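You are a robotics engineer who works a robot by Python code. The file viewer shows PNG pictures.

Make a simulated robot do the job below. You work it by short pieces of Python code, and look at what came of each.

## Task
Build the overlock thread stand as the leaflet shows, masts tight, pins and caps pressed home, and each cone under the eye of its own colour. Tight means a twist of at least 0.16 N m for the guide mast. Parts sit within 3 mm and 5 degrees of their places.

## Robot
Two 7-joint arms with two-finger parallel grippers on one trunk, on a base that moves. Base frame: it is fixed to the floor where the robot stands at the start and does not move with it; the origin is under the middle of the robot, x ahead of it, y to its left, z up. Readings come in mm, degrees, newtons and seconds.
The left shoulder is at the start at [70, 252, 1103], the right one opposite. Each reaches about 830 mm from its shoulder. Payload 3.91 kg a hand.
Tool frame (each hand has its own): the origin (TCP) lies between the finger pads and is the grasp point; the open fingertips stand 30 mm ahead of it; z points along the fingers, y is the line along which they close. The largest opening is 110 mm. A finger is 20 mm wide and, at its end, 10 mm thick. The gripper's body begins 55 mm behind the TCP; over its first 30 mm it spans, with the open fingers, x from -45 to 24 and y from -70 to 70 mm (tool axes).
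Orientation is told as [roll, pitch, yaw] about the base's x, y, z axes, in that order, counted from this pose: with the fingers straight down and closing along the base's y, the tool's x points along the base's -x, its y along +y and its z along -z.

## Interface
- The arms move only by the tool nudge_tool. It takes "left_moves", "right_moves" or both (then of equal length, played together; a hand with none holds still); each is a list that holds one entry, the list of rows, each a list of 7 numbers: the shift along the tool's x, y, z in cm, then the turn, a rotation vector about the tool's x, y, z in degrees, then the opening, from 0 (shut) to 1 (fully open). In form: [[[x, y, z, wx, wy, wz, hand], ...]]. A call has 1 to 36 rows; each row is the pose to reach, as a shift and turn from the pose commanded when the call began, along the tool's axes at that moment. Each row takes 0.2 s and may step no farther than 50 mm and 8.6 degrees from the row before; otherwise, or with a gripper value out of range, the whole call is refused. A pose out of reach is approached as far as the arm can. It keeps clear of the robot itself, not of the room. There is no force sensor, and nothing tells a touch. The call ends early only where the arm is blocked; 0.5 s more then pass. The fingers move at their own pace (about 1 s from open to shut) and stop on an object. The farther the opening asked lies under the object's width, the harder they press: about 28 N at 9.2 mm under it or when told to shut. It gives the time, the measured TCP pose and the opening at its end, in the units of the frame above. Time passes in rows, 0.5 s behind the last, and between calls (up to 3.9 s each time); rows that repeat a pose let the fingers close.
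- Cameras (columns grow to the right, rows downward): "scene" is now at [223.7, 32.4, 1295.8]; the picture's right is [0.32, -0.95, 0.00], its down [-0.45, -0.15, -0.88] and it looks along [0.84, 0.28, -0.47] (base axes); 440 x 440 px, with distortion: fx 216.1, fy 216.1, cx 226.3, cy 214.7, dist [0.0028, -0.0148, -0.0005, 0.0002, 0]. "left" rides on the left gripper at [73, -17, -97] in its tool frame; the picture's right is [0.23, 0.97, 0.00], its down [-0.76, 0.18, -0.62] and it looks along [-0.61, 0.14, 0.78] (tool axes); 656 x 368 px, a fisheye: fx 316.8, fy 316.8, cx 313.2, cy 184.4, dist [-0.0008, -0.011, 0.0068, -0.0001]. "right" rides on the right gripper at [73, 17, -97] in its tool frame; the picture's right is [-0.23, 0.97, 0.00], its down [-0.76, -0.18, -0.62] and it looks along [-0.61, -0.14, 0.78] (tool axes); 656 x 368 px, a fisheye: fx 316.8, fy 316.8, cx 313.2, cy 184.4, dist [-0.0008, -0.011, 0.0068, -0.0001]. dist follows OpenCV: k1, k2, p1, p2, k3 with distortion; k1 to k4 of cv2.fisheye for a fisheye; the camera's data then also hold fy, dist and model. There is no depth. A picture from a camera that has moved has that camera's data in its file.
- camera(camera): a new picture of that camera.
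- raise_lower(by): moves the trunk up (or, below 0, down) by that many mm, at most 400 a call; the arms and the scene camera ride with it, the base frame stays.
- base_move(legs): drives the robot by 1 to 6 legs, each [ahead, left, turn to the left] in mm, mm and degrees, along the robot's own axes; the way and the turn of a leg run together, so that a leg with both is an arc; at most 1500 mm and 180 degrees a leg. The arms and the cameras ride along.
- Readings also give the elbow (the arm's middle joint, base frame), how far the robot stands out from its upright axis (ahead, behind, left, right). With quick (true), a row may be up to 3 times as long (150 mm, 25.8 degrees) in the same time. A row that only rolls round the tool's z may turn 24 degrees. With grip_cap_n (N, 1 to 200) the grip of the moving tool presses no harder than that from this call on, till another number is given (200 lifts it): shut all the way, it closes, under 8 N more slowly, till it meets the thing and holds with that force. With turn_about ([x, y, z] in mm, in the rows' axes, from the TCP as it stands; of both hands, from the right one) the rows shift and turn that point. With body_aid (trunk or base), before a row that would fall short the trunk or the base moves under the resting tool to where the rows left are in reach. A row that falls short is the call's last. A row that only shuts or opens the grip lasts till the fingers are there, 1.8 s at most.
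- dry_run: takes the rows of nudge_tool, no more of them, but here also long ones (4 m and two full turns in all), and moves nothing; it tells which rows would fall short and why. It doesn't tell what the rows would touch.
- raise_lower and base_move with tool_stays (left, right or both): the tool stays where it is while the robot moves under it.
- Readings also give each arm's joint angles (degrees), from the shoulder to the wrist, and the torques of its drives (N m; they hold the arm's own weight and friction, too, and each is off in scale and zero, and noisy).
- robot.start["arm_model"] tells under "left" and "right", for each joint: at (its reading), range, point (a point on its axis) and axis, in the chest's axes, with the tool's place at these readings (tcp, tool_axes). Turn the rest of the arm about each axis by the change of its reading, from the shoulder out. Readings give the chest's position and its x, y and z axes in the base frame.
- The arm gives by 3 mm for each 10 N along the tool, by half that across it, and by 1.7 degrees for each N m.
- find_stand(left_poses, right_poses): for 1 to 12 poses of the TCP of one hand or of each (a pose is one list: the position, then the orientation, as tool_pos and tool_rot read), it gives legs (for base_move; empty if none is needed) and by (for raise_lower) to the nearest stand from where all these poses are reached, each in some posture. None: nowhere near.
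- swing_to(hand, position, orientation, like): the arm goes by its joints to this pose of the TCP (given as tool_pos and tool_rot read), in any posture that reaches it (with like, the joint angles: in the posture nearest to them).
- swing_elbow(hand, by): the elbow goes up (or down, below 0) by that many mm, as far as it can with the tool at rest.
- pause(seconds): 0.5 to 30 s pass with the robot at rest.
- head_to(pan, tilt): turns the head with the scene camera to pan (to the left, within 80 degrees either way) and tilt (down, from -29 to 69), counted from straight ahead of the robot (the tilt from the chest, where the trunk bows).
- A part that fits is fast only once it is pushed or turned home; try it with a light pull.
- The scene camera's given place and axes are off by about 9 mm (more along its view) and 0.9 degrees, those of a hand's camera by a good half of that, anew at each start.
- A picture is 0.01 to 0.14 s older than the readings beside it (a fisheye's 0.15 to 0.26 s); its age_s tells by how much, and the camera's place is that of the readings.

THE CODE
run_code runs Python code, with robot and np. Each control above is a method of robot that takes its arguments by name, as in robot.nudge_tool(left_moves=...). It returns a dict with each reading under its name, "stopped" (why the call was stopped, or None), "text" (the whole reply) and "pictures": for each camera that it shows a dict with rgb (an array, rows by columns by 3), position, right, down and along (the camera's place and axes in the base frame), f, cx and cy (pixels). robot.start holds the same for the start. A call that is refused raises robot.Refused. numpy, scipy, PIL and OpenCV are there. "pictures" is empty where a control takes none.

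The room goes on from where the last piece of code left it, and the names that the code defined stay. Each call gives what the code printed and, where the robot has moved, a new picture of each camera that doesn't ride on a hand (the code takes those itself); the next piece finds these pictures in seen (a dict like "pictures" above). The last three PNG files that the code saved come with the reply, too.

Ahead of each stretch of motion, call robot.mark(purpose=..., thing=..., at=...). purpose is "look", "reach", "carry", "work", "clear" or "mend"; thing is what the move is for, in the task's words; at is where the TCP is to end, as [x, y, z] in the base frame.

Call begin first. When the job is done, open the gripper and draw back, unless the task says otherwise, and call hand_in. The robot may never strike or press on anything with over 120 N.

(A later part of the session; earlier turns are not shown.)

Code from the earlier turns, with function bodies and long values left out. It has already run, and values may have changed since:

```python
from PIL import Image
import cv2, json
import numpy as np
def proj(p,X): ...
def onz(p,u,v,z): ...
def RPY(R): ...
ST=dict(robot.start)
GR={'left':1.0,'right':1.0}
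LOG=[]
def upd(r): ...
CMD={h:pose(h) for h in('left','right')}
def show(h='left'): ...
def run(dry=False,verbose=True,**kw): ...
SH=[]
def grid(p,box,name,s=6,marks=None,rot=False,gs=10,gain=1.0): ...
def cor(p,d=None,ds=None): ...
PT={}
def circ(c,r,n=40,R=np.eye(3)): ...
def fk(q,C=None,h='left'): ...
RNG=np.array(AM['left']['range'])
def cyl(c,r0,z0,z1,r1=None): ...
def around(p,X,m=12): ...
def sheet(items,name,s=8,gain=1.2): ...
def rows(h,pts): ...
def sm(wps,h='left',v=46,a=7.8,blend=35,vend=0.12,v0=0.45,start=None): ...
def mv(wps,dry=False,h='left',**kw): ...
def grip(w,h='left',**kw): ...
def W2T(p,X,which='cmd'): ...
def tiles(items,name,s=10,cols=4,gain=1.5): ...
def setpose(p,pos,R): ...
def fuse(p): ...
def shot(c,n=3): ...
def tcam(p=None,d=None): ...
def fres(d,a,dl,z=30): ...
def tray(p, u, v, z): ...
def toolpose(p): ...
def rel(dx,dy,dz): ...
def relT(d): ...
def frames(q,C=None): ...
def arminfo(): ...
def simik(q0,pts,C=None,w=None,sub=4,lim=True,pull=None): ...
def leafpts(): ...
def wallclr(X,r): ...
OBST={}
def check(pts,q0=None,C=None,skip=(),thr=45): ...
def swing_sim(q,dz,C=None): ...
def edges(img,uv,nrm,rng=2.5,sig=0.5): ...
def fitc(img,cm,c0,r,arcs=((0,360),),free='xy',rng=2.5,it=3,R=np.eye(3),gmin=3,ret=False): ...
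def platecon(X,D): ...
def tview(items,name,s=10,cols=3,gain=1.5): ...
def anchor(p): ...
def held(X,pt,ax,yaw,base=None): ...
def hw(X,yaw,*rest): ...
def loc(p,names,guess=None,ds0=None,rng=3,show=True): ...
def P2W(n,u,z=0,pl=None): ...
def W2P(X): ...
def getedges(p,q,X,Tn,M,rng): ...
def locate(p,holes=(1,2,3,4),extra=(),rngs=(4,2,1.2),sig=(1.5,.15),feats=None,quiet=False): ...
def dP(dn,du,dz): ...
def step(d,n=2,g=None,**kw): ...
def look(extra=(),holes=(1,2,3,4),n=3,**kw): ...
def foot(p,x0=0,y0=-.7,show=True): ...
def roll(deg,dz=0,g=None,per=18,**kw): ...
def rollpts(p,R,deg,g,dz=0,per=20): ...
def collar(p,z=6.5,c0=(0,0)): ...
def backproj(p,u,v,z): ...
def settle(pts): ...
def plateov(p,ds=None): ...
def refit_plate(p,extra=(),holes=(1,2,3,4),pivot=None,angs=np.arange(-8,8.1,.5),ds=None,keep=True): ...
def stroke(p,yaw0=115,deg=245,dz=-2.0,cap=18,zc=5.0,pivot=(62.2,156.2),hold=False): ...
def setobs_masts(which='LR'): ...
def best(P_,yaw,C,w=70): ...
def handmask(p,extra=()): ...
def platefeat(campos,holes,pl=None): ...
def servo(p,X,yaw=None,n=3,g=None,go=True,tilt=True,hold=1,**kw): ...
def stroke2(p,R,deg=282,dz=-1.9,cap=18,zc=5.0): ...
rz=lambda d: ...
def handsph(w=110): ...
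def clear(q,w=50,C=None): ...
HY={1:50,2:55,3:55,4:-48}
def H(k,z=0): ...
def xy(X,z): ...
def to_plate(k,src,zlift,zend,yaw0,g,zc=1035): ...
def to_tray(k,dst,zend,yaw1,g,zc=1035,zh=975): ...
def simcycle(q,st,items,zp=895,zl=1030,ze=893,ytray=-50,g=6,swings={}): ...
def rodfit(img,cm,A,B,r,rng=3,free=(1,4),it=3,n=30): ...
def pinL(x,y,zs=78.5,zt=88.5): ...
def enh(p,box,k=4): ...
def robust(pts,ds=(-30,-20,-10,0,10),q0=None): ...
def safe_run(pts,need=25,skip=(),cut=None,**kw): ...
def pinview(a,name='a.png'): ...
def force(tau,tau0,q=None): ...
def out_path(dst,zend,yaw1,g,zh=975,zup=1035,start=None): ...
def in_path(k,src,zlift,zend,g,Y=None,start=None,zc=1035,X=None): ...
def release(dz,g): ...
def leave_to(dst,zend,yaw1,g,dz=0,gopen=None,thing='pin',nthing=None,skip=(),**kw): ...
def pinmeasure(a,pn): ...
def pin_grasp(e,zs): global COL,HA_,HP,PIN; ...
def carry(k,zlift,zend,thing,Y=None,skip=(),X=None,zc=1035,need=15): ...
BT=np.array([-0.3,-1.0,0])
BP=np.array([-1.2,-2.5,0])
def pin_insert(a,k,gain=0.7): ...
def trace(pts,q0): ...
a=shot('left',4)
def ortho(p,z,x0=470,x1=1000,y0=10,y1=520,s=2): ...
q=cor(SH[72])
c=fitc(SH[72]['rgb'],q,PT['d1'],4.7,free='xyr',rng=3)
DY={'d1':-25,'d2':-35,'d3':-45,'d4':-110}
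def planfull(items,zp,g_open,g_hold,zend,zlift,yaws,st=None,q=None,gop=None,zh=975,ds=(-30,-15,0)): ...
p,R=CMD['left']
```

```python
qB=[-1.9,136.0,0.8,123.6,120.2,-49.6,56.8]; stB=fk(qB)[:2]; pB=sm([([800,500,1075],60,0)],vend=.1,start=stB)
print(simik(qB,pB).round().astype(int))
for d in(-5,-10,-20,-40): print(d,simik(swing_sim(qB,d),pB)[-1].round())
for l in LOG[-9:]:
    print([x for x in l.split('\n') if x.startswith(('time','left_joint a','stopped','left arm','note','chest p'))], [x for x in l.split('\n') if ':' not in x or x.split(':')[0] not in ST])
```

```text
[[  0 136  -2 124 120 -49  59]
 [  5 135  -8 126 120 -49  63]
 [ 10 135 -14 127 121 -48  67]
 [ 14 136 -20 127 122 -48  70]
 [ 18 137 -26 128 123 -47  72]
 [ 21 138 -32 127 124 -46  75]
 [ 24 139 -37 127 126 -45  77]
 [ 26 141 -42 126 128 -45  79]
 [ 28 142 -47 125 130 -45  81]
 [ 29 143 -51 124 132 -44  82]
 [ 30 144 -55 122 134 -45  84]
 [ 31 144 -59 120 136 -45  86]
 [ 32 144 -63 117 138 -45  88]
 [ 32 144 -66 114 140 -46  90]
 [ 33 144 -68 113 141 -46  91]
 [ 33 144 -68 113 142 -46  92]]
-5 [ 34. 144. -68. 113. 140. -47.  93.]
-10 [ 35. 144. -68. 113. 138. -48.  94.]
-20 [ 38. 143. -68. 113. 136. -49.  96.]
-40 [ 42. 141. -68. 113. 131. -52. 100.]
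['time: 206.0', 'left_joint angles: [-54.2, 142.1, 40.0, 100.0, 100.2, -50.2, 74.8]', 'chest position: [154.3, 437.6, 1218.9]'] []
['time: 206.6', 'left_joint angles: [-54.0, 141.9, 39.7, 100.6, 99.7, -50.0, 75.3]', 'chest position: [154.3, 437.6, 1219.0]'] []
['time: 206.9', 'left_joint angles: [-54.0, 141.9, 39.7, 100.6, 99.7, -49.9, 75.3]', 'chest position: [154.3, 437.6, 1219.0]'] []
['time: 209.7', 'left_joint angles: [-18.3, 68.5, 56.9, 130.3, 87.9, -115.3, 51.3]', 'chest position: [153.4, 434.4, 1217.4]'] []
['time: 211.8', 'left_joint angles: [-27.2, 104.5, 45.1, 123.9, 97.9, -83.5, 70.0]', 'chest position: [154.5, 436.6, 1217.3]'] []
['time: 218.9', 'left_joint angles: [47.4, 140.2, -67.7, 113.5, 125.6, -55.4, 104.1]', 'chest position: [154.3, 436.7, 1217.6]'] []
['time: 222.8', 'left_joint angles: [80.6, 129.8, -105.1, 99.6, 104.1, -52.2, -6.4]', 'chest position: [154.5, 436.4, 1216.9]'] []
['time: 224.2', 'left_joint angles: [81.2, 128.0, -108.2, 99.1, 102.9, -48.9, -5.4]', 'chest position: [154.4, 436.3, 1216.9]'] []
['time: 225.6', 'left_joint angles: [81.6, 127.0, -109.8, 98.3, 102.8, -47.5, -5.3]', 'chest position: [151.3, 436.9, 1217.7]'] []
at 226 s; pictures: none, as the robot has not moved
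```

```python
HY.update({1:45,2:38,3:38,4:-42}); GATE=[808,545]
def out_path(dst,zend,yaw1,g,zh=None,zup=975,start=None,zt=975):
    p,R=start or CMD['left']; Y=RPY(R)[2]; d=np.array(xy(dst,0))+BT; W=[(xy(p,zup),Y,g,42)]
    if p[1]>660: W+=[(xy(GATE,zt+15),45,g)]
    return W+[(xy(d,zh or zt),yaw1,g),(xy(d,zend),yaw1,g,32)]
def in_path(k,src,zlift,zend,g,Y=None,start=None,zc=975,X=None):
    p,R=start or CMD['left']; y0=RPY(R)[2]; Y=HY[k] if Y is None else Y; X=(H(k) if X is None else X)+BP
    W=[(p+[0,0,25],y0,g,22),(xy(p,zlift),y0,g)]
    if X[1]>660: W+=[(xy(GATE,zc+15),45,g)]
    return W+[(xy(X,zc),Y,g)]+([(xy(X,zend),Y,g,32)] if zend<zc else [])
p,R=CMD['left']; st0=(p+[0,0,10],R); g0=GR['left']; GR['left']=24/110
up=sm([(xy(p,975),None,30)],start=st0); qu=simik(ST['left_joint angles'],up)[-1]; GR['left']=g0
for dz in(50,75):
    q=swing_sim(qu,dz); print('== swing',dz,q.round())
    planfull([('d1',4),('d2',3),('d3',2),('d4',1)],837,68,55,865,975,DY,st=up[-1][:2],q=q,zh=None);
```

```text
== swing 50 [ 60. 133. -95. 102. 121. -46. -15.]
-> d1 rows 11 err 0.0 q [ 23. 108. -63. 112.  89. -30.  58.] elbow [ 709.  583. 1292.] {'leaf_hand': (-8, 2), 'leaf_arm': (34, 10)}
   rows 13 -30:18 -15:29 0:40 [J2 109..132 J5<121 J1>23]
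-> h 4 rows 13 err 0.0 q [  62.  119. -108.   95.  120.  -33.  -14.] elbow [ 658.  681. 1304.] {'leaf_hand': (-5, 5), 'leaf_arm': (40, 0), 'mastR': (12, 8)}
-> d2 rows 16 err 0.0 q [ 17.  87. -30. 103.  79. -61.  55.] elbow [ 722.  567. 1181.] {'leaf_hand': (1, 4), 'leaf_arm': (33, 15), 'cP': (8, 14), 'mastR': (13, 1)}
   rows 22 -30:-62 -15:35 0:40 [J2 88..135 J5<130 J1>16]
-> h 3 rows 22 err 0.0 q [  69.  123. -120.   90.  130.  -33.   48.] elbow [ 636.  709. 1302.] {'leaf_arm': (40, 21), 'cP': (9, 0)}
-> d3 rows 23 err 0.0 q [ 31.  73. -25.  76.  76. -76.  22.] elbow [ 713.  536. 1111.] {'leaf_arm': (-20, 22)}
   rows 25 -30:-63 -15:-28 0:-15 [J2 73..138 J5<132 J1>25]
-> h 2 rows 25 err 0.0 q [  82.  129. -129.   80.  131.  -39.   35.] elbow [ 605.  746. 1280.] {'leaf_arm': (-15, 0)}
-> d4 rows 33 err 0.0 q [ 68.  50. -36.  34.  59. -82. -63.] elbow [ 688.  384. 1087.] {'leaf_arm': (22, 23), 'cB': (16, 32)}
   rows 35 -30:-62 -15:-63 0:12 [J2 51..139 J5<137 J1>28]
-> h 1 rows 35 err 0.0 q [  92.  133. -136.   66.  134.  -47.   28.] elbow [ 584.  768. 1249.] {'leaf_arm': (11, 34), 'cB': (16, 0)}
== swing 75 [ 47. 133. -93. 102. 135. -39. -23.]
-> d1 rows 11 err 0.0 q [-19. 123. -42. 112. 127.  -7.  35.] elbow [ 709.  467. 1330.] {'leaf_hand': (-8, 2), 'leaf_arm': (80, 10)}
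   rows 13 -30:47 -15:49 0:53 [J2 117..134 J5<133 J1>-16]
-> h 4 rows 13 err 0.0 q [  49.  117. -103.   95.  133.  -28.  -22.] elbow [ 671.  653. 1318.] {'leaf_hand': (-5, 5), 'leaf_arm': (53, 12), 'mastR': (12, 8)}
-> d2 rows 16 err 0.0 q [-34. 128. -15. 103. 122. -19.  43.] elbow [ 704.  406. 1313.] {'leaf_hand': (1, 4), 'leaf_arm': (63, 0), 'cP': (8, 14), 'mastR': (13, 1)}
   rows 22 -30:46 -15:48 0:50 [J2 118..136 J5<153 J1>-31]
-> h 3 rows 22 err 0.0 q [  53.  119. -116.   90.  154.  -27.   32.] elbow [ 662.  668. 1317.] {'leaf_arm': (51, 21), 'cP': (9, 0)}
-> d3 rows 23 err 0.0 q [-46. 116.   6.  76. 128. -39.  13.] elbow [ 725.  440. 1253.] {'leaf_arm': (60, 0)}
   rows 25 -30:-63 -15:30 0:37 [J2 115..135 J5<151 J1>-42]
-> h 2 rows 25 err 0.0 q [  70.  123. -131.   80.  152.  -33.   23.] elbow [ 633.  714. 1297.] {'leaf_arm': (38, 24)}
-> d4 rows 33 err 14.2 q [-66. 131.  14.  47. 155. -49. -68.] elbow [ 699.  348. 1209.] {'leaf_arm': (52, 0)}
   rows 35 -30:26 -15:26 0:26 [J2 123..136 J5<163 J1>-65]
-> h 1 rows 35 err 9.9 q [  80.  124. -145.   66.  163.  -41.   13.] elbow [ 623.  733. 1269.] {'leaf_arm': (26, 34)}
at 226 s; pictures: none, as the robot has not moved
```

```python
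ZT=1005
def out_path(dst,zend,yaw1,g,zh=965,zup=ZT,start=None,zt=ZT):
    p,R=start or CMD['left']; Y=RPY(R)[2]; d=np.array(xy(dst,0))+BT; W=[(xy(p,zup+8),Y,g,42)]
    f=(p[1]-520)/max(p[1]-d[1],1)
    if d[1]<400: W+=[([812,520,zt],Y+(yaw1-Y)*f,g)]
    else: zh=zt
    return W+[(xy(d,zh),yaw1,g),(xy(d,zend),yaw1,g,32)]
def in_path(k,src,zlift,zend,g,Y=None,start=None,zc=ZT,X=None):
    p,R=start or CMD['left']; y0=RPY(R)[2]; Y=HY[k] if Y is None else Y; X=(H(k) if X is None else X)+BP
    f=(520-p[1])/max(X[1]-p[1],1)
    W=[(p+[0,0,25],y0,g,22),(xy(p,zlift if p[1]<400 else max(zlift,zc)),y0,g)]
    if p[1]<400: W+=[([812,520,zc],y0+(Y-y0)*f,g)]
    return W+[(xy(X,zc+8),Y,g)]+([(xy(X,zend),Y,g,32)] if zend<zc else [])
def legscore(q,pts):
    Q=simik(q,pts,sub=2); c=min(clear(a_,pt[2]*110)['leaf_arm'] for a_,pt in zip(Q[::1],pts[::1]))
    lim=min((Q-RNG[:,0]).min(),(RNG[:,1]-Q).min()); return c,lim,Q[-1]
def options(q,legs,ds=(-60,-40,-20,0,20,40,60,80)):
    for d in ds:
        q1=swing_sim(q,d) if d else np.array(q,float); o=[]
        for pts in legs:
            c,lim,q1=legscore(q1,pts); o.append('clr %3d lim %2d J1 %3d J2 %3d J5 %3d'%(c,lim,q1[0],q1[1],q1[4]))
        print('  swing %3d:'%d,' | '.join(o))
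def trip(st,pn,k,zp,yaw,g_open,g_hold,zend,zlift=965,Y=None):
    g0=GR['left']; GR['left']=g_open/110; A=sm(out_path(PT[pn],zp,yaw,g_open,start=st),start=st,vend=.04)
    GR['left']=g_hold/110; B=sm(in_path(k,None,zlift,zend,g_hold,start=A[-1][:2],Y=Y),start=A[-1][:2],vend=.04); GR['left']=g0
    return A,B
p,R=CMD['left']; st0=(p+[0,0,10],R); g0=GR['left']; GR['left']=24/110
up=sm([(xy(p,ZT),None,30)],start=st0); qu=simik(ST['left_joint angles'],up)[-1]; GR['left']=g0
DY={'d1':-25,'d2':-35,'d3':-45,'d4':-110}
A,B=trip(up[-1][:2],'d1',1,837,-25,68,55,865); options(qu,[A,B],(0,40,60,80,100))
q=swing_sim(qu,80); q=check(A,q,thr=18)[-1]; q=check(B,q,thr=18)[-1]; st=B[-1][:2]
for pn,k in[('d2',2),('d3',3),('d4',4)]:
    A,B=trip(st,pn,k,837,DY[pn],68,55,865); q=check(A,q,thr=18)[-1]; q=check(B,q,thr=18)[-1]; st=B[-1][:2]
```

```text
swing   0: clr  11 lim 10 J1  57 J2 105 J5  83 | clr   3 lim  0 J1  96 J2 135 J5 123
  swing  40: clr  28 lim 10 J1  30 J2 107 J5  87 | clr  11 lim  2 J1  91 J2 132 J5 134
  swing  60: clr  53 lim 10 J1   1 J2 113 J5  95 | clr  18 lim  3 J1  86 J2 128 J5 146
  swing  80: clr  81 lim  7 J1 -20 J2 123 J5 131 | clr  25 lim  2 J1  81 J2 124 J5 160
  swing 100: clr  83 lim  0 J1 -23 J2 125 J5 162 | clr  26 lim  0 J1  80 J2 123 J5 163
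rows 12 err 0.0 q [-20. 124. -42. 112. 132.  -6.  30.] elbow [ 709.  463. 1330.] {'leaf_arm': (82, 11)}
rows 20 err 0.0 q [  81.  124. -145.   66.  161.  -41.   14.] elbow [ 620.  736. 1269.] {'leaf_arm': (25, 19), 'pin1': (7, 19)}
rows 22 err 0.0 q [-35. 131. -17. 103. 131. -16.  36.] elbow [ 698.  391. 1317.] {'leaf_arm': (41, 0), 'cP': (8, 20)}
rows 20 err 0.0 q [  66.  121. -132.   80.  161.  -32.   17.] elbow [ 644.  701. 1300.] {'leaf_arm': (41, 19), 'cP': (9, 0), 'pin2': (7, 19)}
rows 20 err 0.0 q [-45. 118.   4.  76. 132. -38.  11.] elbow [ 723.  433. 1257.] {'leaf_arm': (54, 0)}
rows 20 err 0.0 q [  50.  118. -115.   90.  159.  -26.   28.] elbow [ 666.  660. 1319.] {'leaf_arm': (52, 19), 'pin3': (7, 19)}
rows 28 err 14.2 q [-66. 131.  14.  47. 155. -49. -68.] elbow [ 699.  348. 1209.] {'leaf_arm': (60, 0)}
rows 20 err 10.0 q [ 31. 116. -95.  95. 157. -22. -40.] elbow [ 687.  613. 1329.] {'leaf_arm': (60, 19), 'mastR': (12, 15), 'pin4': (7, 19)}
at 226 s; pictures: none, as the robot has not moved
```

```python
p,R=CMD['left']; robot.mark(purpose='clear',thing='pin',at=xy(p,ZT))
run(left=release(10.5,24),verbose=False)
mv([(xy(p,ZT+5),-42,40)],vend=.4,verbose=False)
r=upd(robot.swing_elbow(hand='left',by=65)); show()
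d=PT['d1']+BT
pts=settle(sm([(xy(d,ZT),-25,68),(xy(d,850),-25,68,32)],vend=.05)); check(pts,thr=20)
robot.mark(purpose='reach',thing='disc',at=xy(d,837))
if safe_run(pts,need=25):
    a=shot('left',4); print(a['id']); q=cor(a)
    grid(a,(0,0,656,300),'a.png',2,[proj(q,PT[n]) for n in PT]+[proj(q,circ(xy(PT['d1'],z),27.7)) for z in(813.3,806)],gs=20)
```

```text
left t 229.4 pos [ 830.9  618.4 1009.6] rot [ -0.1  -0.2 -42. ] w 40.5 | meas-cmd [ 2.  -0.8 -0.4] [-0.2 -0.1 -0. ] | stopped None
   q [54.3, 137.1, -90.4, 102.6, 127.6, -48.2, -18.6] elbow [598.7, 694.9, 1391.1] tau [-3.43, 12.47, 4.0, -4.38, -0.19, 0.15, 0.07]
rows 12 err 0.0 q [ -3. 118. -49. 114. 102. -16.  54.] elbow [ 711.  517. 1333.] {'leaf_arm': (71, 11)}
left t 231.9 pos [757.5 430.5 849.5] rot [  0.3   0.1 -24.9] w 67.0 | meas-cmd [ 0.3 -1.2 -0.5] [ 0.3 -0.   0.1] | stopped None
   q [-5.8, 118.9, -47.0, 113.5, 103.9, -15.6, 53.5] elbow [712.1, 512.4, 1335.1] tau [5.01, 14.16, 1.54, -2.3, -0.16, 0.23, 0.06]
   predicted [ -3. 118. -49. 114. 102. -16.  54.] real [ -6. 119. -47. 114. 104. -16.  54.] min clr 71
74
at 232 s; pictures: scene, a.png
```

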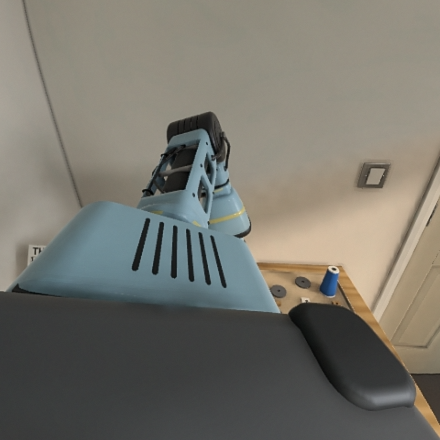

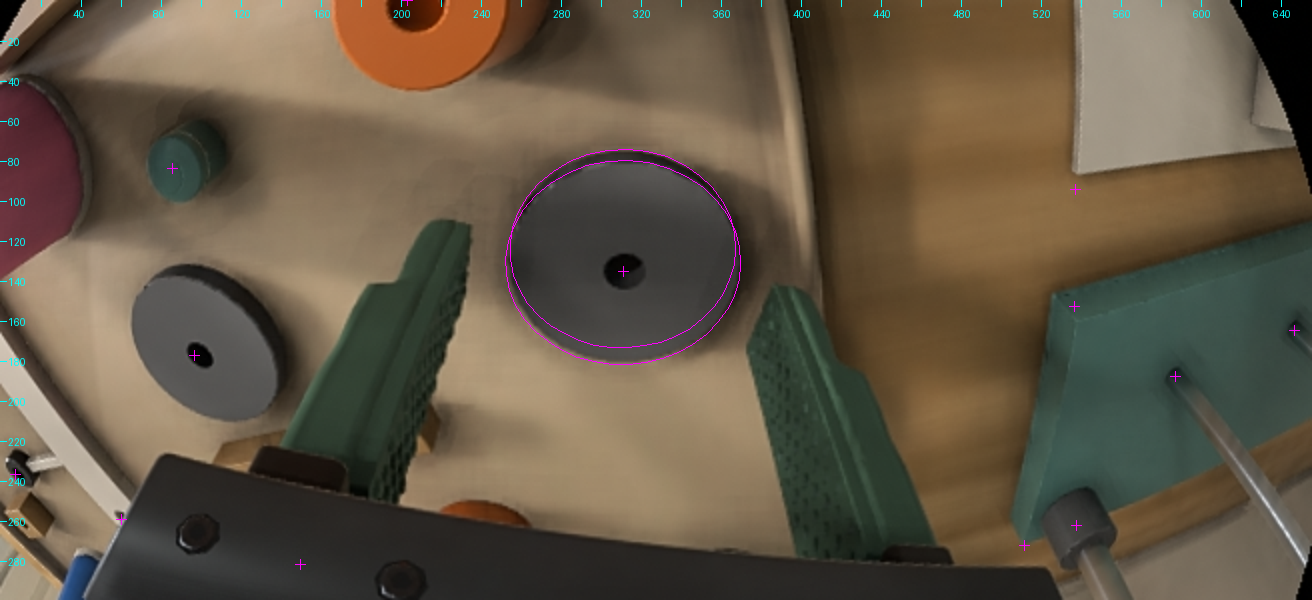

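```python
print(OBST); print(PT); print(CMD['left'][0],RPY(CMD['left'][1]))
```

```text
{'mastL': (np.float64(866.0866562947505), np.float64(902.9077011281504), 1024, 11), 'cK': (np.float64(516.0228352265215), np.float64(415.46198633045213), 911, 24), 'cR': (np.float64(593.8017478202958), np.float64(423.5401007424989), 911, 24), 'cY': (np.float64(587.1440557429243), np.float64(281.3925046388564), 911, 24), 'cP': (np.float64(674.1154154541816), np.float64(266.88601026832674), 911, 24), 'cB': (np.float64(879.8487566753046), np.float64(102.11886788785523), 911, 24), 'cG': (np.float64(912.9990058178544), np.float64(435.43093671125007), 911, 24), 'HA': (np.float64(592.7898956613502), np.float64(354.74313719038645), 838, 17), 'HB': (np.float64(684.764600027339), np.float64(411.8808155994459), 838, 17), 'HC': (np.float64(858.228963015718), np.float64(358.07642109037874), 838, 17), 'HD': (np.float64(593.9895982672323), np.float64(63.59989334456965), 838, 17), 'mastR': (np.float64(896.180513686915), np.float64(591.9605677641973), 1024, 11), 'pin1': (np.float64(807.663115777332), np.float64(860.8842563215956), 913, 4), 'pin2': (np.float64(815.3696093476686), np.float64(781.2563092373566), 913, 4), 'pin3': (np.float64(823.0761029180052), np.float64(701.6283621531177), 913, 4), 'pin4': (np.float64(830.7825964883418), np.float64(622.0004150688787), 913, 4)}
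{'HA': array([592.8, 354.7, 837. ]), 'HB': array([684.8, 411.9, 837. ]), 'HC': array([858.2, 358.1, 836.9]), 'HD': array([594. ,  63.6, 836.9]), 'bh1': array([510.2, 183.2, 812.6]), 'bh2': array([822. , 187.1, 812.6]), 'cB': array([879.8, 102.1, 909.6]), 'cG': array([913. , 435.4, 909.7]), 'cK': array([516. , 415.5, 909.7]), 'cP': array([674.1, 266.9, 909.7]), 'cR': array([593.8, 423.5, 909.7]), 'cY': array([587.1, 281.4, 909.7]), 'cap2': array([753.8,  61.8, 815.9]), 'd1': array([757.5, 432.7, 813.3]), 'd2': array([752.9, 302.1, 813.3]), 'd3': array([857.1, 277.2, 813.3]), 'd4': array([912. , 181.4, 813.3]), 'eB': array([706.4, 123.8, 812.5]), 'eK': array([786.2, 125. , 812.4]), 'eP': array([626.7, 123. , 812.5]), 'eY': array([546.9, 121.7, 812.5]), 'h3': array([823.2, 701.3, 817.2]), 'h4': array([829.3, 620.3, 817.3]), 'm1': array([ 508.3,  319.7, 1010.3]), 'm2': array([ 926.7,  336. , 1010.2]), 'p1': array([546.8,  81.4, 912.1]), 'p2': array([636.5,  84.8, 912. ]), 'p3': array([727.4,  87.8, 912. ]), 'p4': array([816.4,  91.7, 912. ]), 'sR': array([896.4, 590.7, 824.7]), 'easel': array([759.1, 563.1, 801.8]), 'lBL': array([541.6, 967.4, 805.6]), 'lBR': array([564.5, 549. , 810.4]), 'lTL': array([ 692.8,  979.9, 1064.8]), 'lTR': array([ 715. ,  558. , 1065.3]), 'cap1': array([698.9, 332.9, 815.9]), 'h1': array([808.4, 859.8, 817.3]), 'h2': array([814.9, 780.6, 817.3]), 'pFL': array([763.2, 911.3, 817.3]), 'pBL': array([883.2, 922.6, 817.3]), 'pFR': array([788.9, 558.4, 816.7]), 'pBR': array([913.4, 573. , 817.3]), 'sL': array([867.1, 902.4, 824.8])}
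[757.2 431.7 850. ] [  0.   0. -25.]
at 232 s; pictures: none, as the robot has not moved
```

```python
a=shot('left',3); 
tp,tR=toolpose(a); print(tp,RPY(tR), a['id'])
grid(a,(0,0,656,368),'a.png',2,[proj(cor(a),circ(PT['d1'],27.7)),proj(cor(a),circ(PT['d1'],4.6))],gs=50,gain=1.3)
s=shot('scene',1); grid(s,(0,0,440,440),'s.png',2,gs=50)
```

```text
[757.8 431.1 849.8] [  0.3   0.1 -25. ] 75
at 232 s; pictures: a.png, s.png
```

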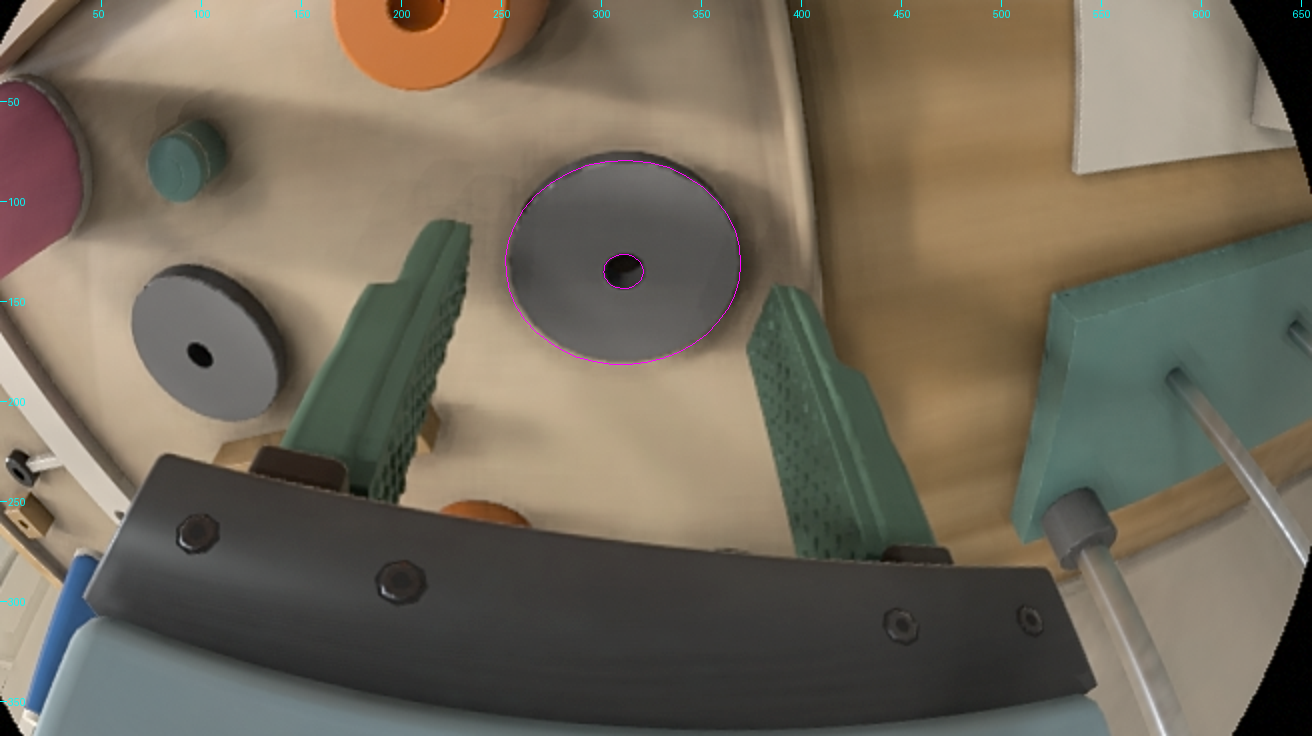

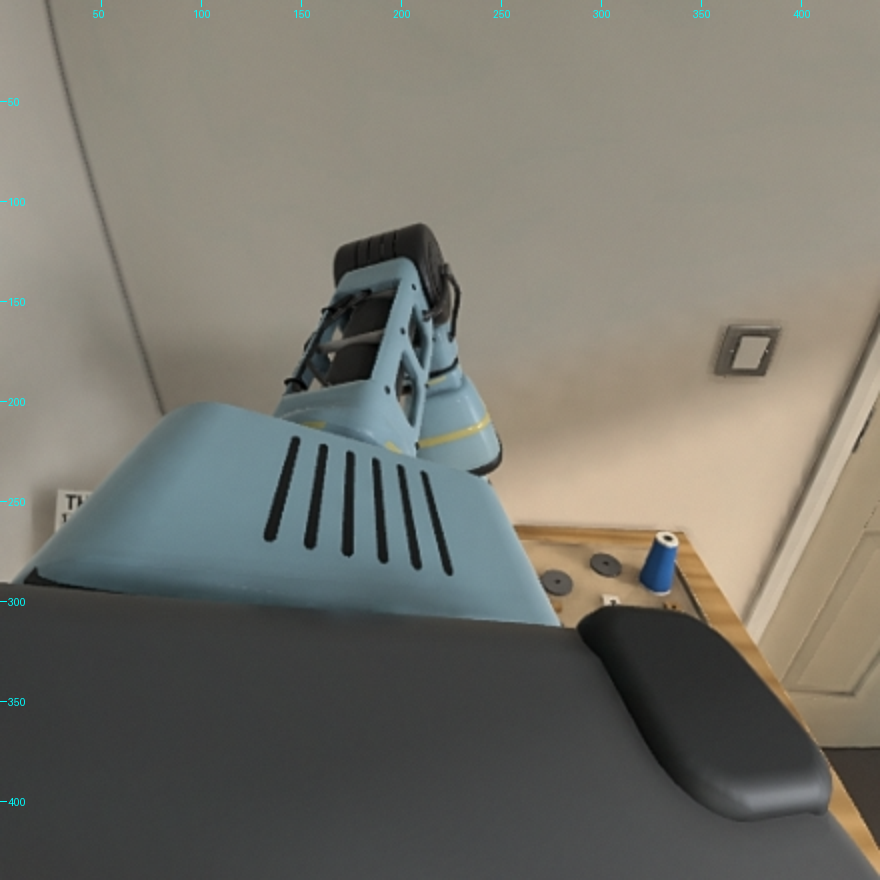

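```python
c,R=CMD['left']; tgt=c+np.array([-0.3,1.3,-13.0])
robot.mark(purpose='reach',thing='grey disc',at=list(map(float,tgt)))
r=run(left=[(c+(tgt-c)*.6,R,68/110),(tgt,R,66/110),(tgt,R,44/110)])
a=shot('left',3); tp,tR=toolpose(a); print(tp,RPY(tR),a['id'],a['w'])
T=tcam()
tview([(a,(200,30,430,230),[circ([0,0,23.5],27.7),circ([0,0,23.5],4.6)])],'a.png',5,1,1.3)
```

```text
left t 233.0 pos [759.  432.9 843.1] rot [  1.2  -0.3 -25. ] w 44.6 | meas-cmd [ 2.1 -0.1  6.1] [ 1.  -0.8  0. ] | stopped None
   q [-9.2, 118.7, -45.0, 112.7, 100.6, -14.8, 57.1] elbow [716.0, 503.7, 1331.3] tau [3.0, 8.05, 1.72, 0.27, 0.07, 0.99, 0.05]
[759.7 432.9 843.7] [  1.2  -0.3 -25. ] 77 44.6
at 233 s; pictures: scene, a.png
```

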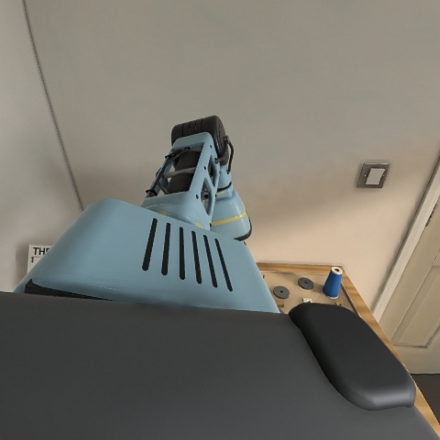

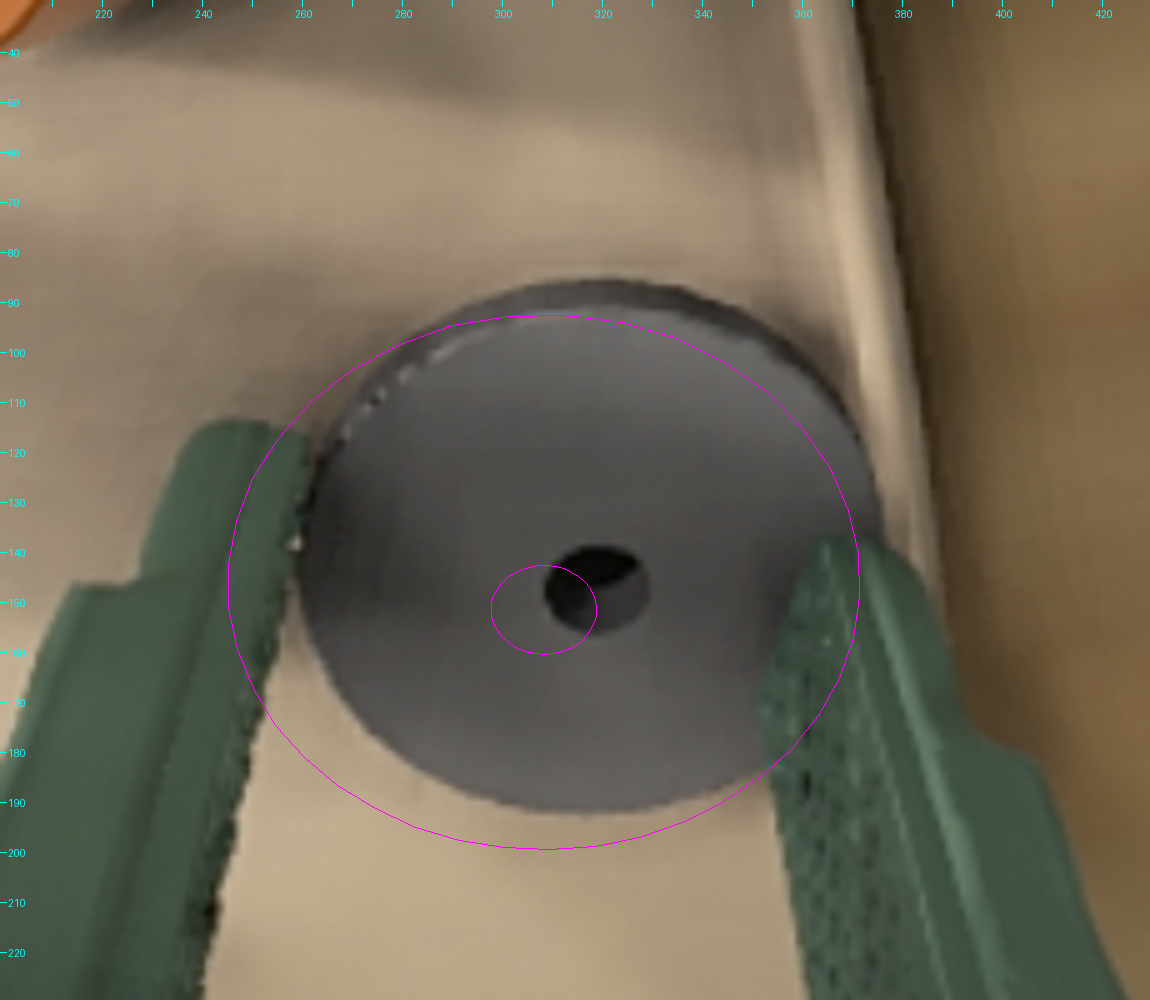

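```python
q=cor(a)
c1=fitc(a['rgb'],q,onz(q,319,147,813.3),4.6,free='xyr',rng=2.5); print('hole',c1)
c2,E,rms=fitc(a['rgb'],q,c1[:3],27.7,free='xy',rng=2.5,ret=True); print('rim',c2,rms)
print(tR.T@(c1[:3]-tp))
grid(a,(200,30,430,230),'a.png',5,[proj(q,circ(c1[:3],c1[3])),proj(q,circ(c1[:3],27.7)),proj(q,circ(c1[:3]-[0,0,5],27.7))]+[proj(T,np.array([[-10,s_*a['w']/2,30],[10,s_*a['w']/2,30]])) for s_ in(-1,1)],gain=1.3)
print(LOG[-1])
```

```text
hole [763.4 437.7 813.3   4.9]
rim [763.  438.  813.3  27.7] 0.23496041081345492
[-1.2  5.3 30.5]
time: 233.0
left_tool_pos: [759.0, 432.9, 843.1]
left_tool_rot: [1.2, -0.3, -25.0]
left_width: 44.6
left_joint angles: [-9.2, 118.7, -45.0, 112.7, 100.6, -14.8, 57.1]
left_joint torques: [3.0, 8.05, 1.72, 0.27, 0.07, 0.99, 0.05]
left_elbow: [716.0, 503.7, 1331.3]
right_tool_pos: [11.6, 49.0, 1199.1]
right_tool_rot: [0.3, -0.2, -72.8]
right_width: 109.9
right_joint angles: [113.2, 54.4, -61.2, 123.7, -67.3, 115.0, -104.7]
right_joint torques: [14.01, 0.18, 5.62, -1.44, 0.14, -0.01, -0.03]
right_elbow: [-262.6, 65.5, 1247.4]
left joints allow a turn about the tool's z of: [230.0, -170.0]
trunk travel left (down, up): [-467.0, 48.0]
robot x, y, heading: [147.7, 458.9, -73.0]
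stands out: [392.0, 280.0, 639.0, 582.0]
chest position: [152.5, 437.9, 1218.2]
chest axes: [[0.2817, -0.9106, -0.3024], [0.9554, 0.2952, 0.0011], [0.0883, -0.2892, 0.9532]]
head pan, tilt: [79.0, 26.0]
at 233 s; pictures: a.png
```

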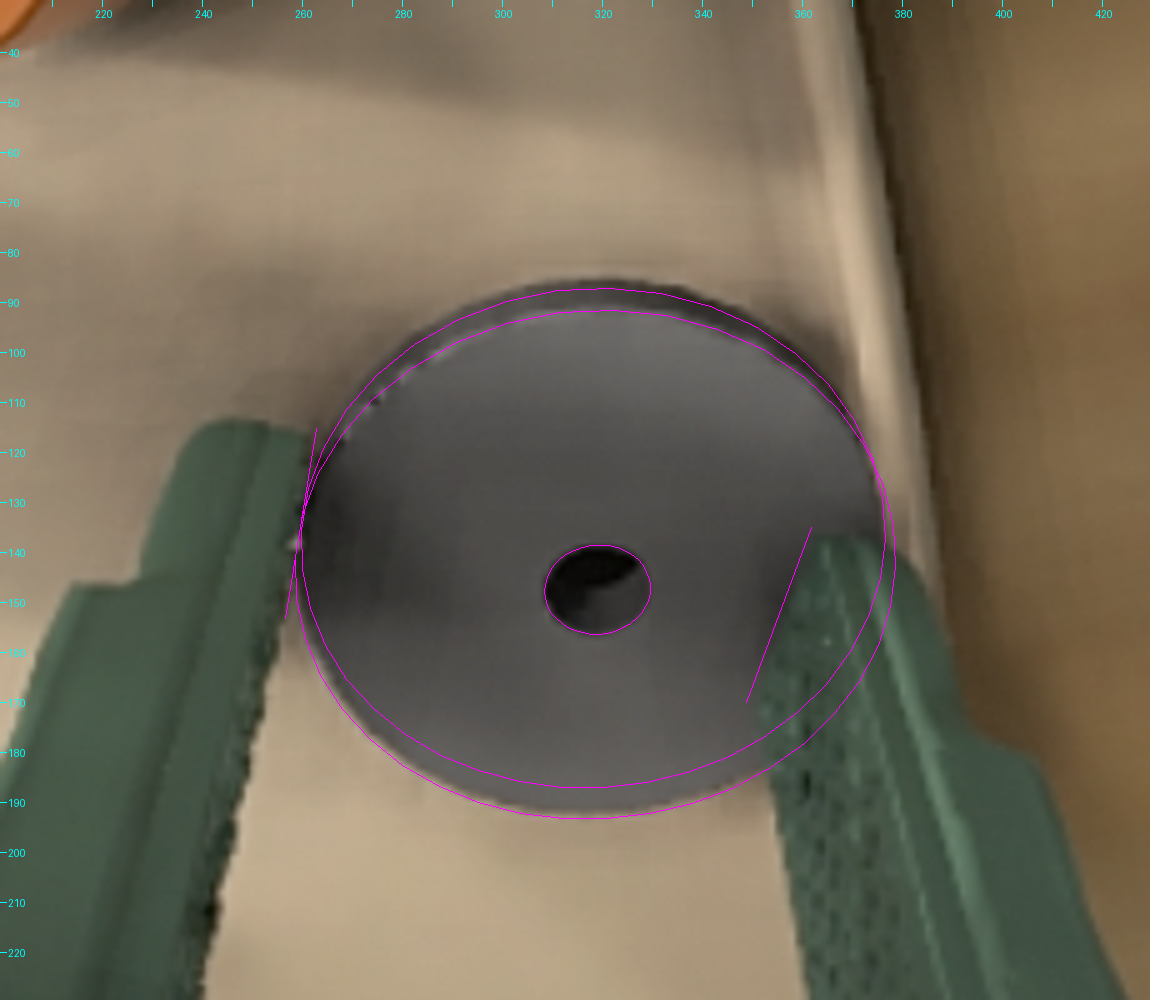

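```python
PT['d1']=np.array([763.2,437.8,813.3])
c,R=CMD['left']; D=PT['d1']+[-0.5,0,0]
robot.mark(purpose='mend',thing='grey disc',at=[float(D[0]),float(D[1]),837.0])
pts=[(np.array(xy(c,849.)),R,44/110),(np.array(xy(c+(D-c)*.3,850.)),R,44/110),(np.array(xy(D,850.)),R,68/110),(np.array(xy(D,848.)),R,68/110),(np.array(xy(D,839.)),R,68/110),(np.array(xy(D,837.)),R,68/110)]
r=run(left=pts)
a=shot('left',3); tp,tR=toolpose(a); print(tp,RPY(tR),a['id'],a['w'])
tview([(a,(200,30,430,230),[circ([0,0,23.5],27.7),circ([0,0,23.5],4.6)])],'a.png',5,1,1.3)
```

```text
left t 234.3 pos [763.9 436.7 843.7] rot [  0.7   0.  -24.9] w 68.1 | meas-cmd [ 1.2 -1.1  6.7] [ 0.6 -0.3  0.1] | stopped None
   q [-5.3, 116.9, -47.5, 111.5, 103.5, -16.5, 52.4] elbow [713.6, 517.7, 1327.0] tau [2.45, 9.74, 0.92, -3.32, -0.35, 0.8, -0.05]
[763.6 437.2 843.3] [  0.7  -0.  -24.9] 78 68.1
at 234 s; pictures: scene, a.png
```

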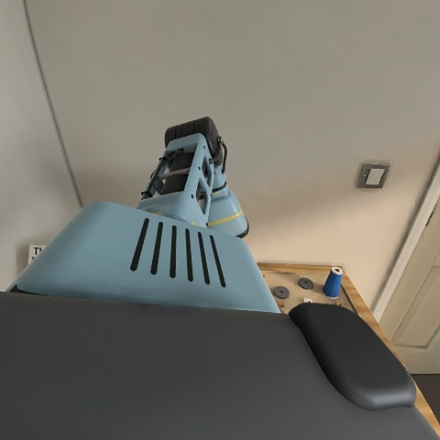

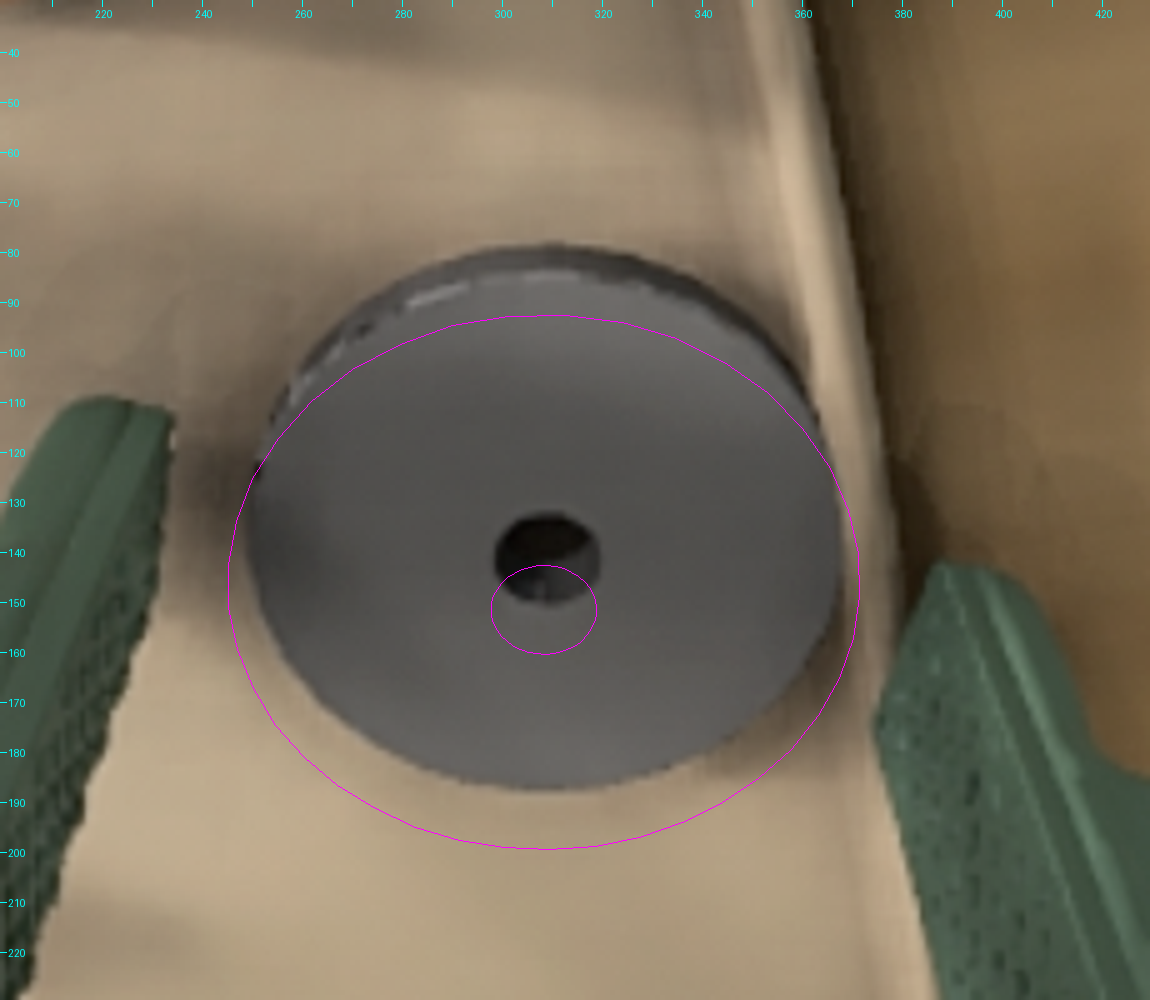

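```python
q=cor(a)
for uv in[(348,3),(360,3),(362,80),(372,80),(368,140),(379,140),(376,220),(387,220)]:
    print(uv,onz(q,*uv,813.5).round(1))
c1=fitc(a['rgb'],q,onz(q,309,141,813.3),4.6,free='xyr',rng=2.5); print('hole',c1)
a0=SH[75]
Image.fromarray(ortho(a0,813.5,600,900,330,540,4)).save('o.png')
D=c1[:3]; c,R=CMD['left']
for yw in(-75,75):
    pts=sm([(xy(c,851),-25,68),(xy(D,851),yw,66),(xy(D,837),yw,66)],a=20,blend=5)
    Q=check(pts,thr=30)
    GR['left']=44/110
    B=sm(in_path(1,None,1005,930,44,start=pts[-1][:2],zc=1010),start=pts[-1][:2],vend=.05); GR['left']=68/110
    check(B,q0=Q[-1],thr=30); robust(B,q0=Q[-1])
```

```text
(348, 3) [705.7 464.9 813.5]
(360, 3) [706.4 469.3 813.5]
(362, 80) [738.  465.4 813.5]
(372, 80) [738.7 469.5 813.5]
(368, 140) [767.3 464.5 813.5]
(379, 140) [768.3 469.5 813.5]
(376, 220) [820.1 464.1 813.5]
(387, 220) [821.7 470.3 813.5]
hole [762.6 438.1 813.3   4.8]
rows 5 err 0.0 q [  4. 113. -53. 111.  97. -21.   5.] elbow [ 713.  547. 1312.] {'leaf_arm': (49, 4), 'HB': (16, 2)}
rows 24 err 0.0 q [  67.  129. -134.   71.  164.  -44.   13.] elbow [ 612.  727. 1320.] {'leaf_hand': (21, 3), 'leaf_arm': (55, 0), 'mastL': (17, 23), 'HB': (27, 0), 'pin1': (16, 22)}
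   rows 24 -30:30 -20:38 -10:46 0:55 [J2 114..142 J5<163 J1>5] 10:65
rows 8 err 0.0 q [-21. 124. -42. 111. 145.  -6. 117.] elbow [ 709.  463. 1330.] {'leaf_arm': (68, 0), 'HB': (26, 7)}
rows 18 err 0.0 q [  82.  137. -126.   71.  135.  -51.   29.] elbow [ 569.  768. 1296.] {'leaf_hand': (10, 6), 'leaf_arm': (66, 17), 'mastL': (17, 17), 'pin1': (16, 16)}
   rows 18 -30:45 -20:54 -10:58 0:65 [J2 124..144 J5<148 J1>-18] 10:68
at 234 s; pictures: o.png
```

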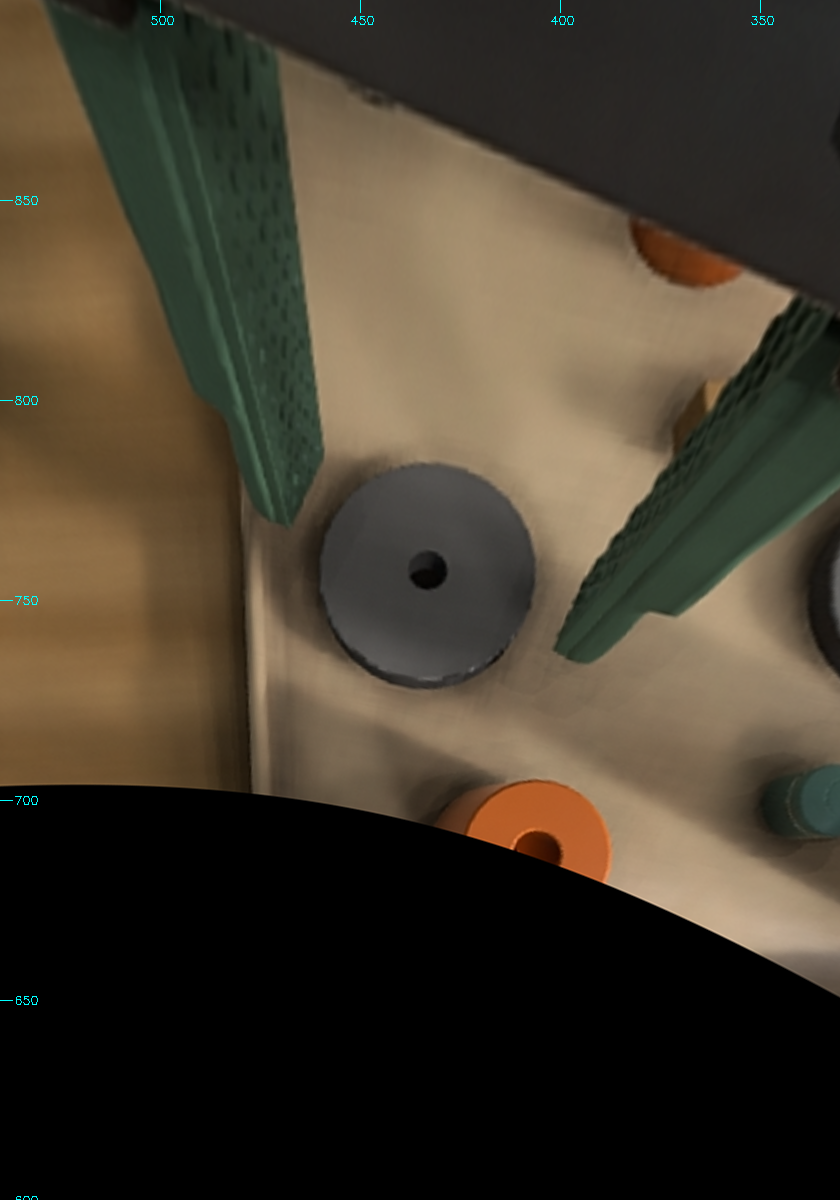

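```python
A0=ortho(SH[75],813.3,600,900,230,540,2); A1=ortho(a,813.3,600,900,230,540,2)
Image.fromarray(np.hstack([A0,A1])).save('o.png')
grid(a,(0,0,656,368),'a.png',2,[proj(cor(a),circ(PT['d2'],27.7)),proj(cor(a),circ(PT['HB'],15.3)),proj(cor(a),circ(PT['cap1'],9))],gs=50,gain=1.3)
```

```text
at 234 s; pictures: o.png, a.png
```

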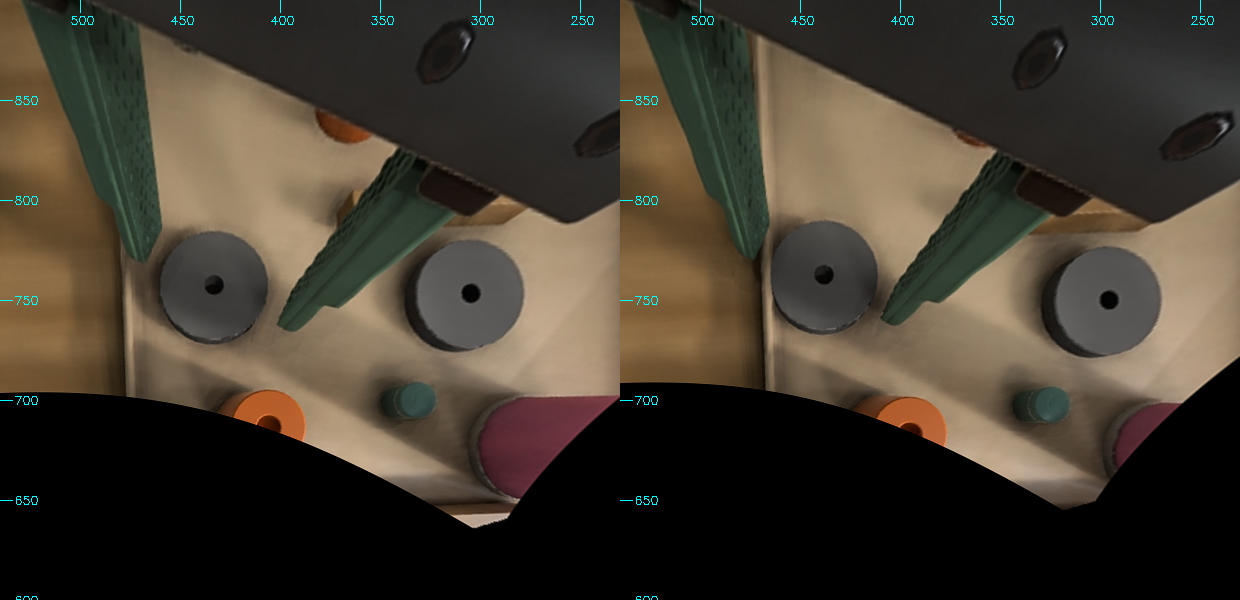

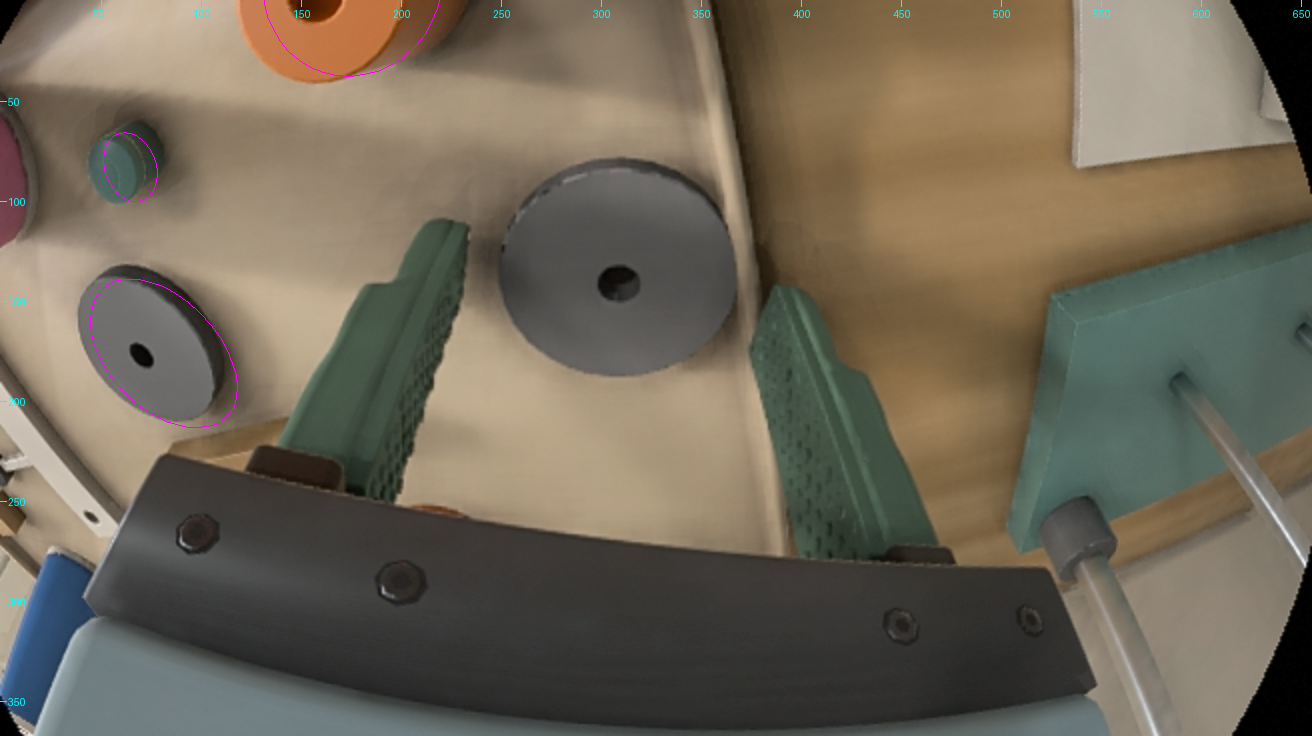

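```python
for k in list(PT):
    if k in('HA','HB','HC','HD','bh1','bh2','cB','cG','cK','cP','cR','cY','cap1','cap2','d2','d3','d4','eB','eK','eP','eY','p1','p2','p3','p4'): PT[k]=PT[k]+[-2.5,-8.5,0]
for k in('HA','HB','HC','HD','cB','cG','cK','cP','cR','cY'): OBST[k]=(PT[k][0],PT[k][1])+OBST[k][2:]
PT['d1']=np.array([762.6,438.0,813.3]); c,R=CMD['left']; D=PT['d1']
p1=np.array(xy(c,848.)); p2=np.array(xy(D+[-.3,-.5,0],853.))
pts=[(p1,R,68/110),(p2,R,68/110)]+rollpts(p2,R,-107,68,dz=-3,per=22); pts=settle(pts)
check(pts,thr=30)
robot.mark(purpose='mend',thing='grey disc',at=[float(D[0]),float(D[1]),837.0])
r=run(left=pts)
a=shot('left',3); tp,tR=toolpose(a); print(tp,RPY(tR),a['id'],a['w']); q=cor(a)
c1=fitc(a['rgb'],q,D,4.7,free='xyr',rng=4); print('hole',c1)
grid(a,(0,0,656,368),'a.png',2,[proj(q,circ(c1[:3],27.7)),proj(q,circ(PT['d2'],27.7)),proj(q,circ(PT['HB'],15.3))]+[proj(q,np.array([tp+tR@[x,s_*y,43] for x,y in[(-10,34),(10,34),(10,45),(-10,45),(-10,34)]])) for s_ in(-1,1)],gs=50,gain=1.3)
```

```text
rows 9 err 0.0 q [-18. 125. -45. 112. 149.  -7. 120.] elbow [ 705.  463. 1342.] {'leaf_arm': (66, 0), 'HB': (28, 7)}
left t 236.6 pos [763.3 436.7 849.7] rot [ 0.  -0.2 81.9] w 68.1 | meas-cmd [ 1.  -0.8 -0.3] [ 0.2 -0.  -0.1] | stopped None
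   q [-17.3, 124.8, -44.6, 112.6, 138.5, -7.1, 130.0] elbow [707.5, 467.3, 1343.2] tau [6.64, 11.46, 0.19, -2.6, -0.17, 0.15, -0.04]
[764.  437.1 849.8] [-0.1 -0.2 81.9] 79 68.1
hole [763.8 437.4 813.3   4.8]
at 237 s; pictures: scene, a.png
```

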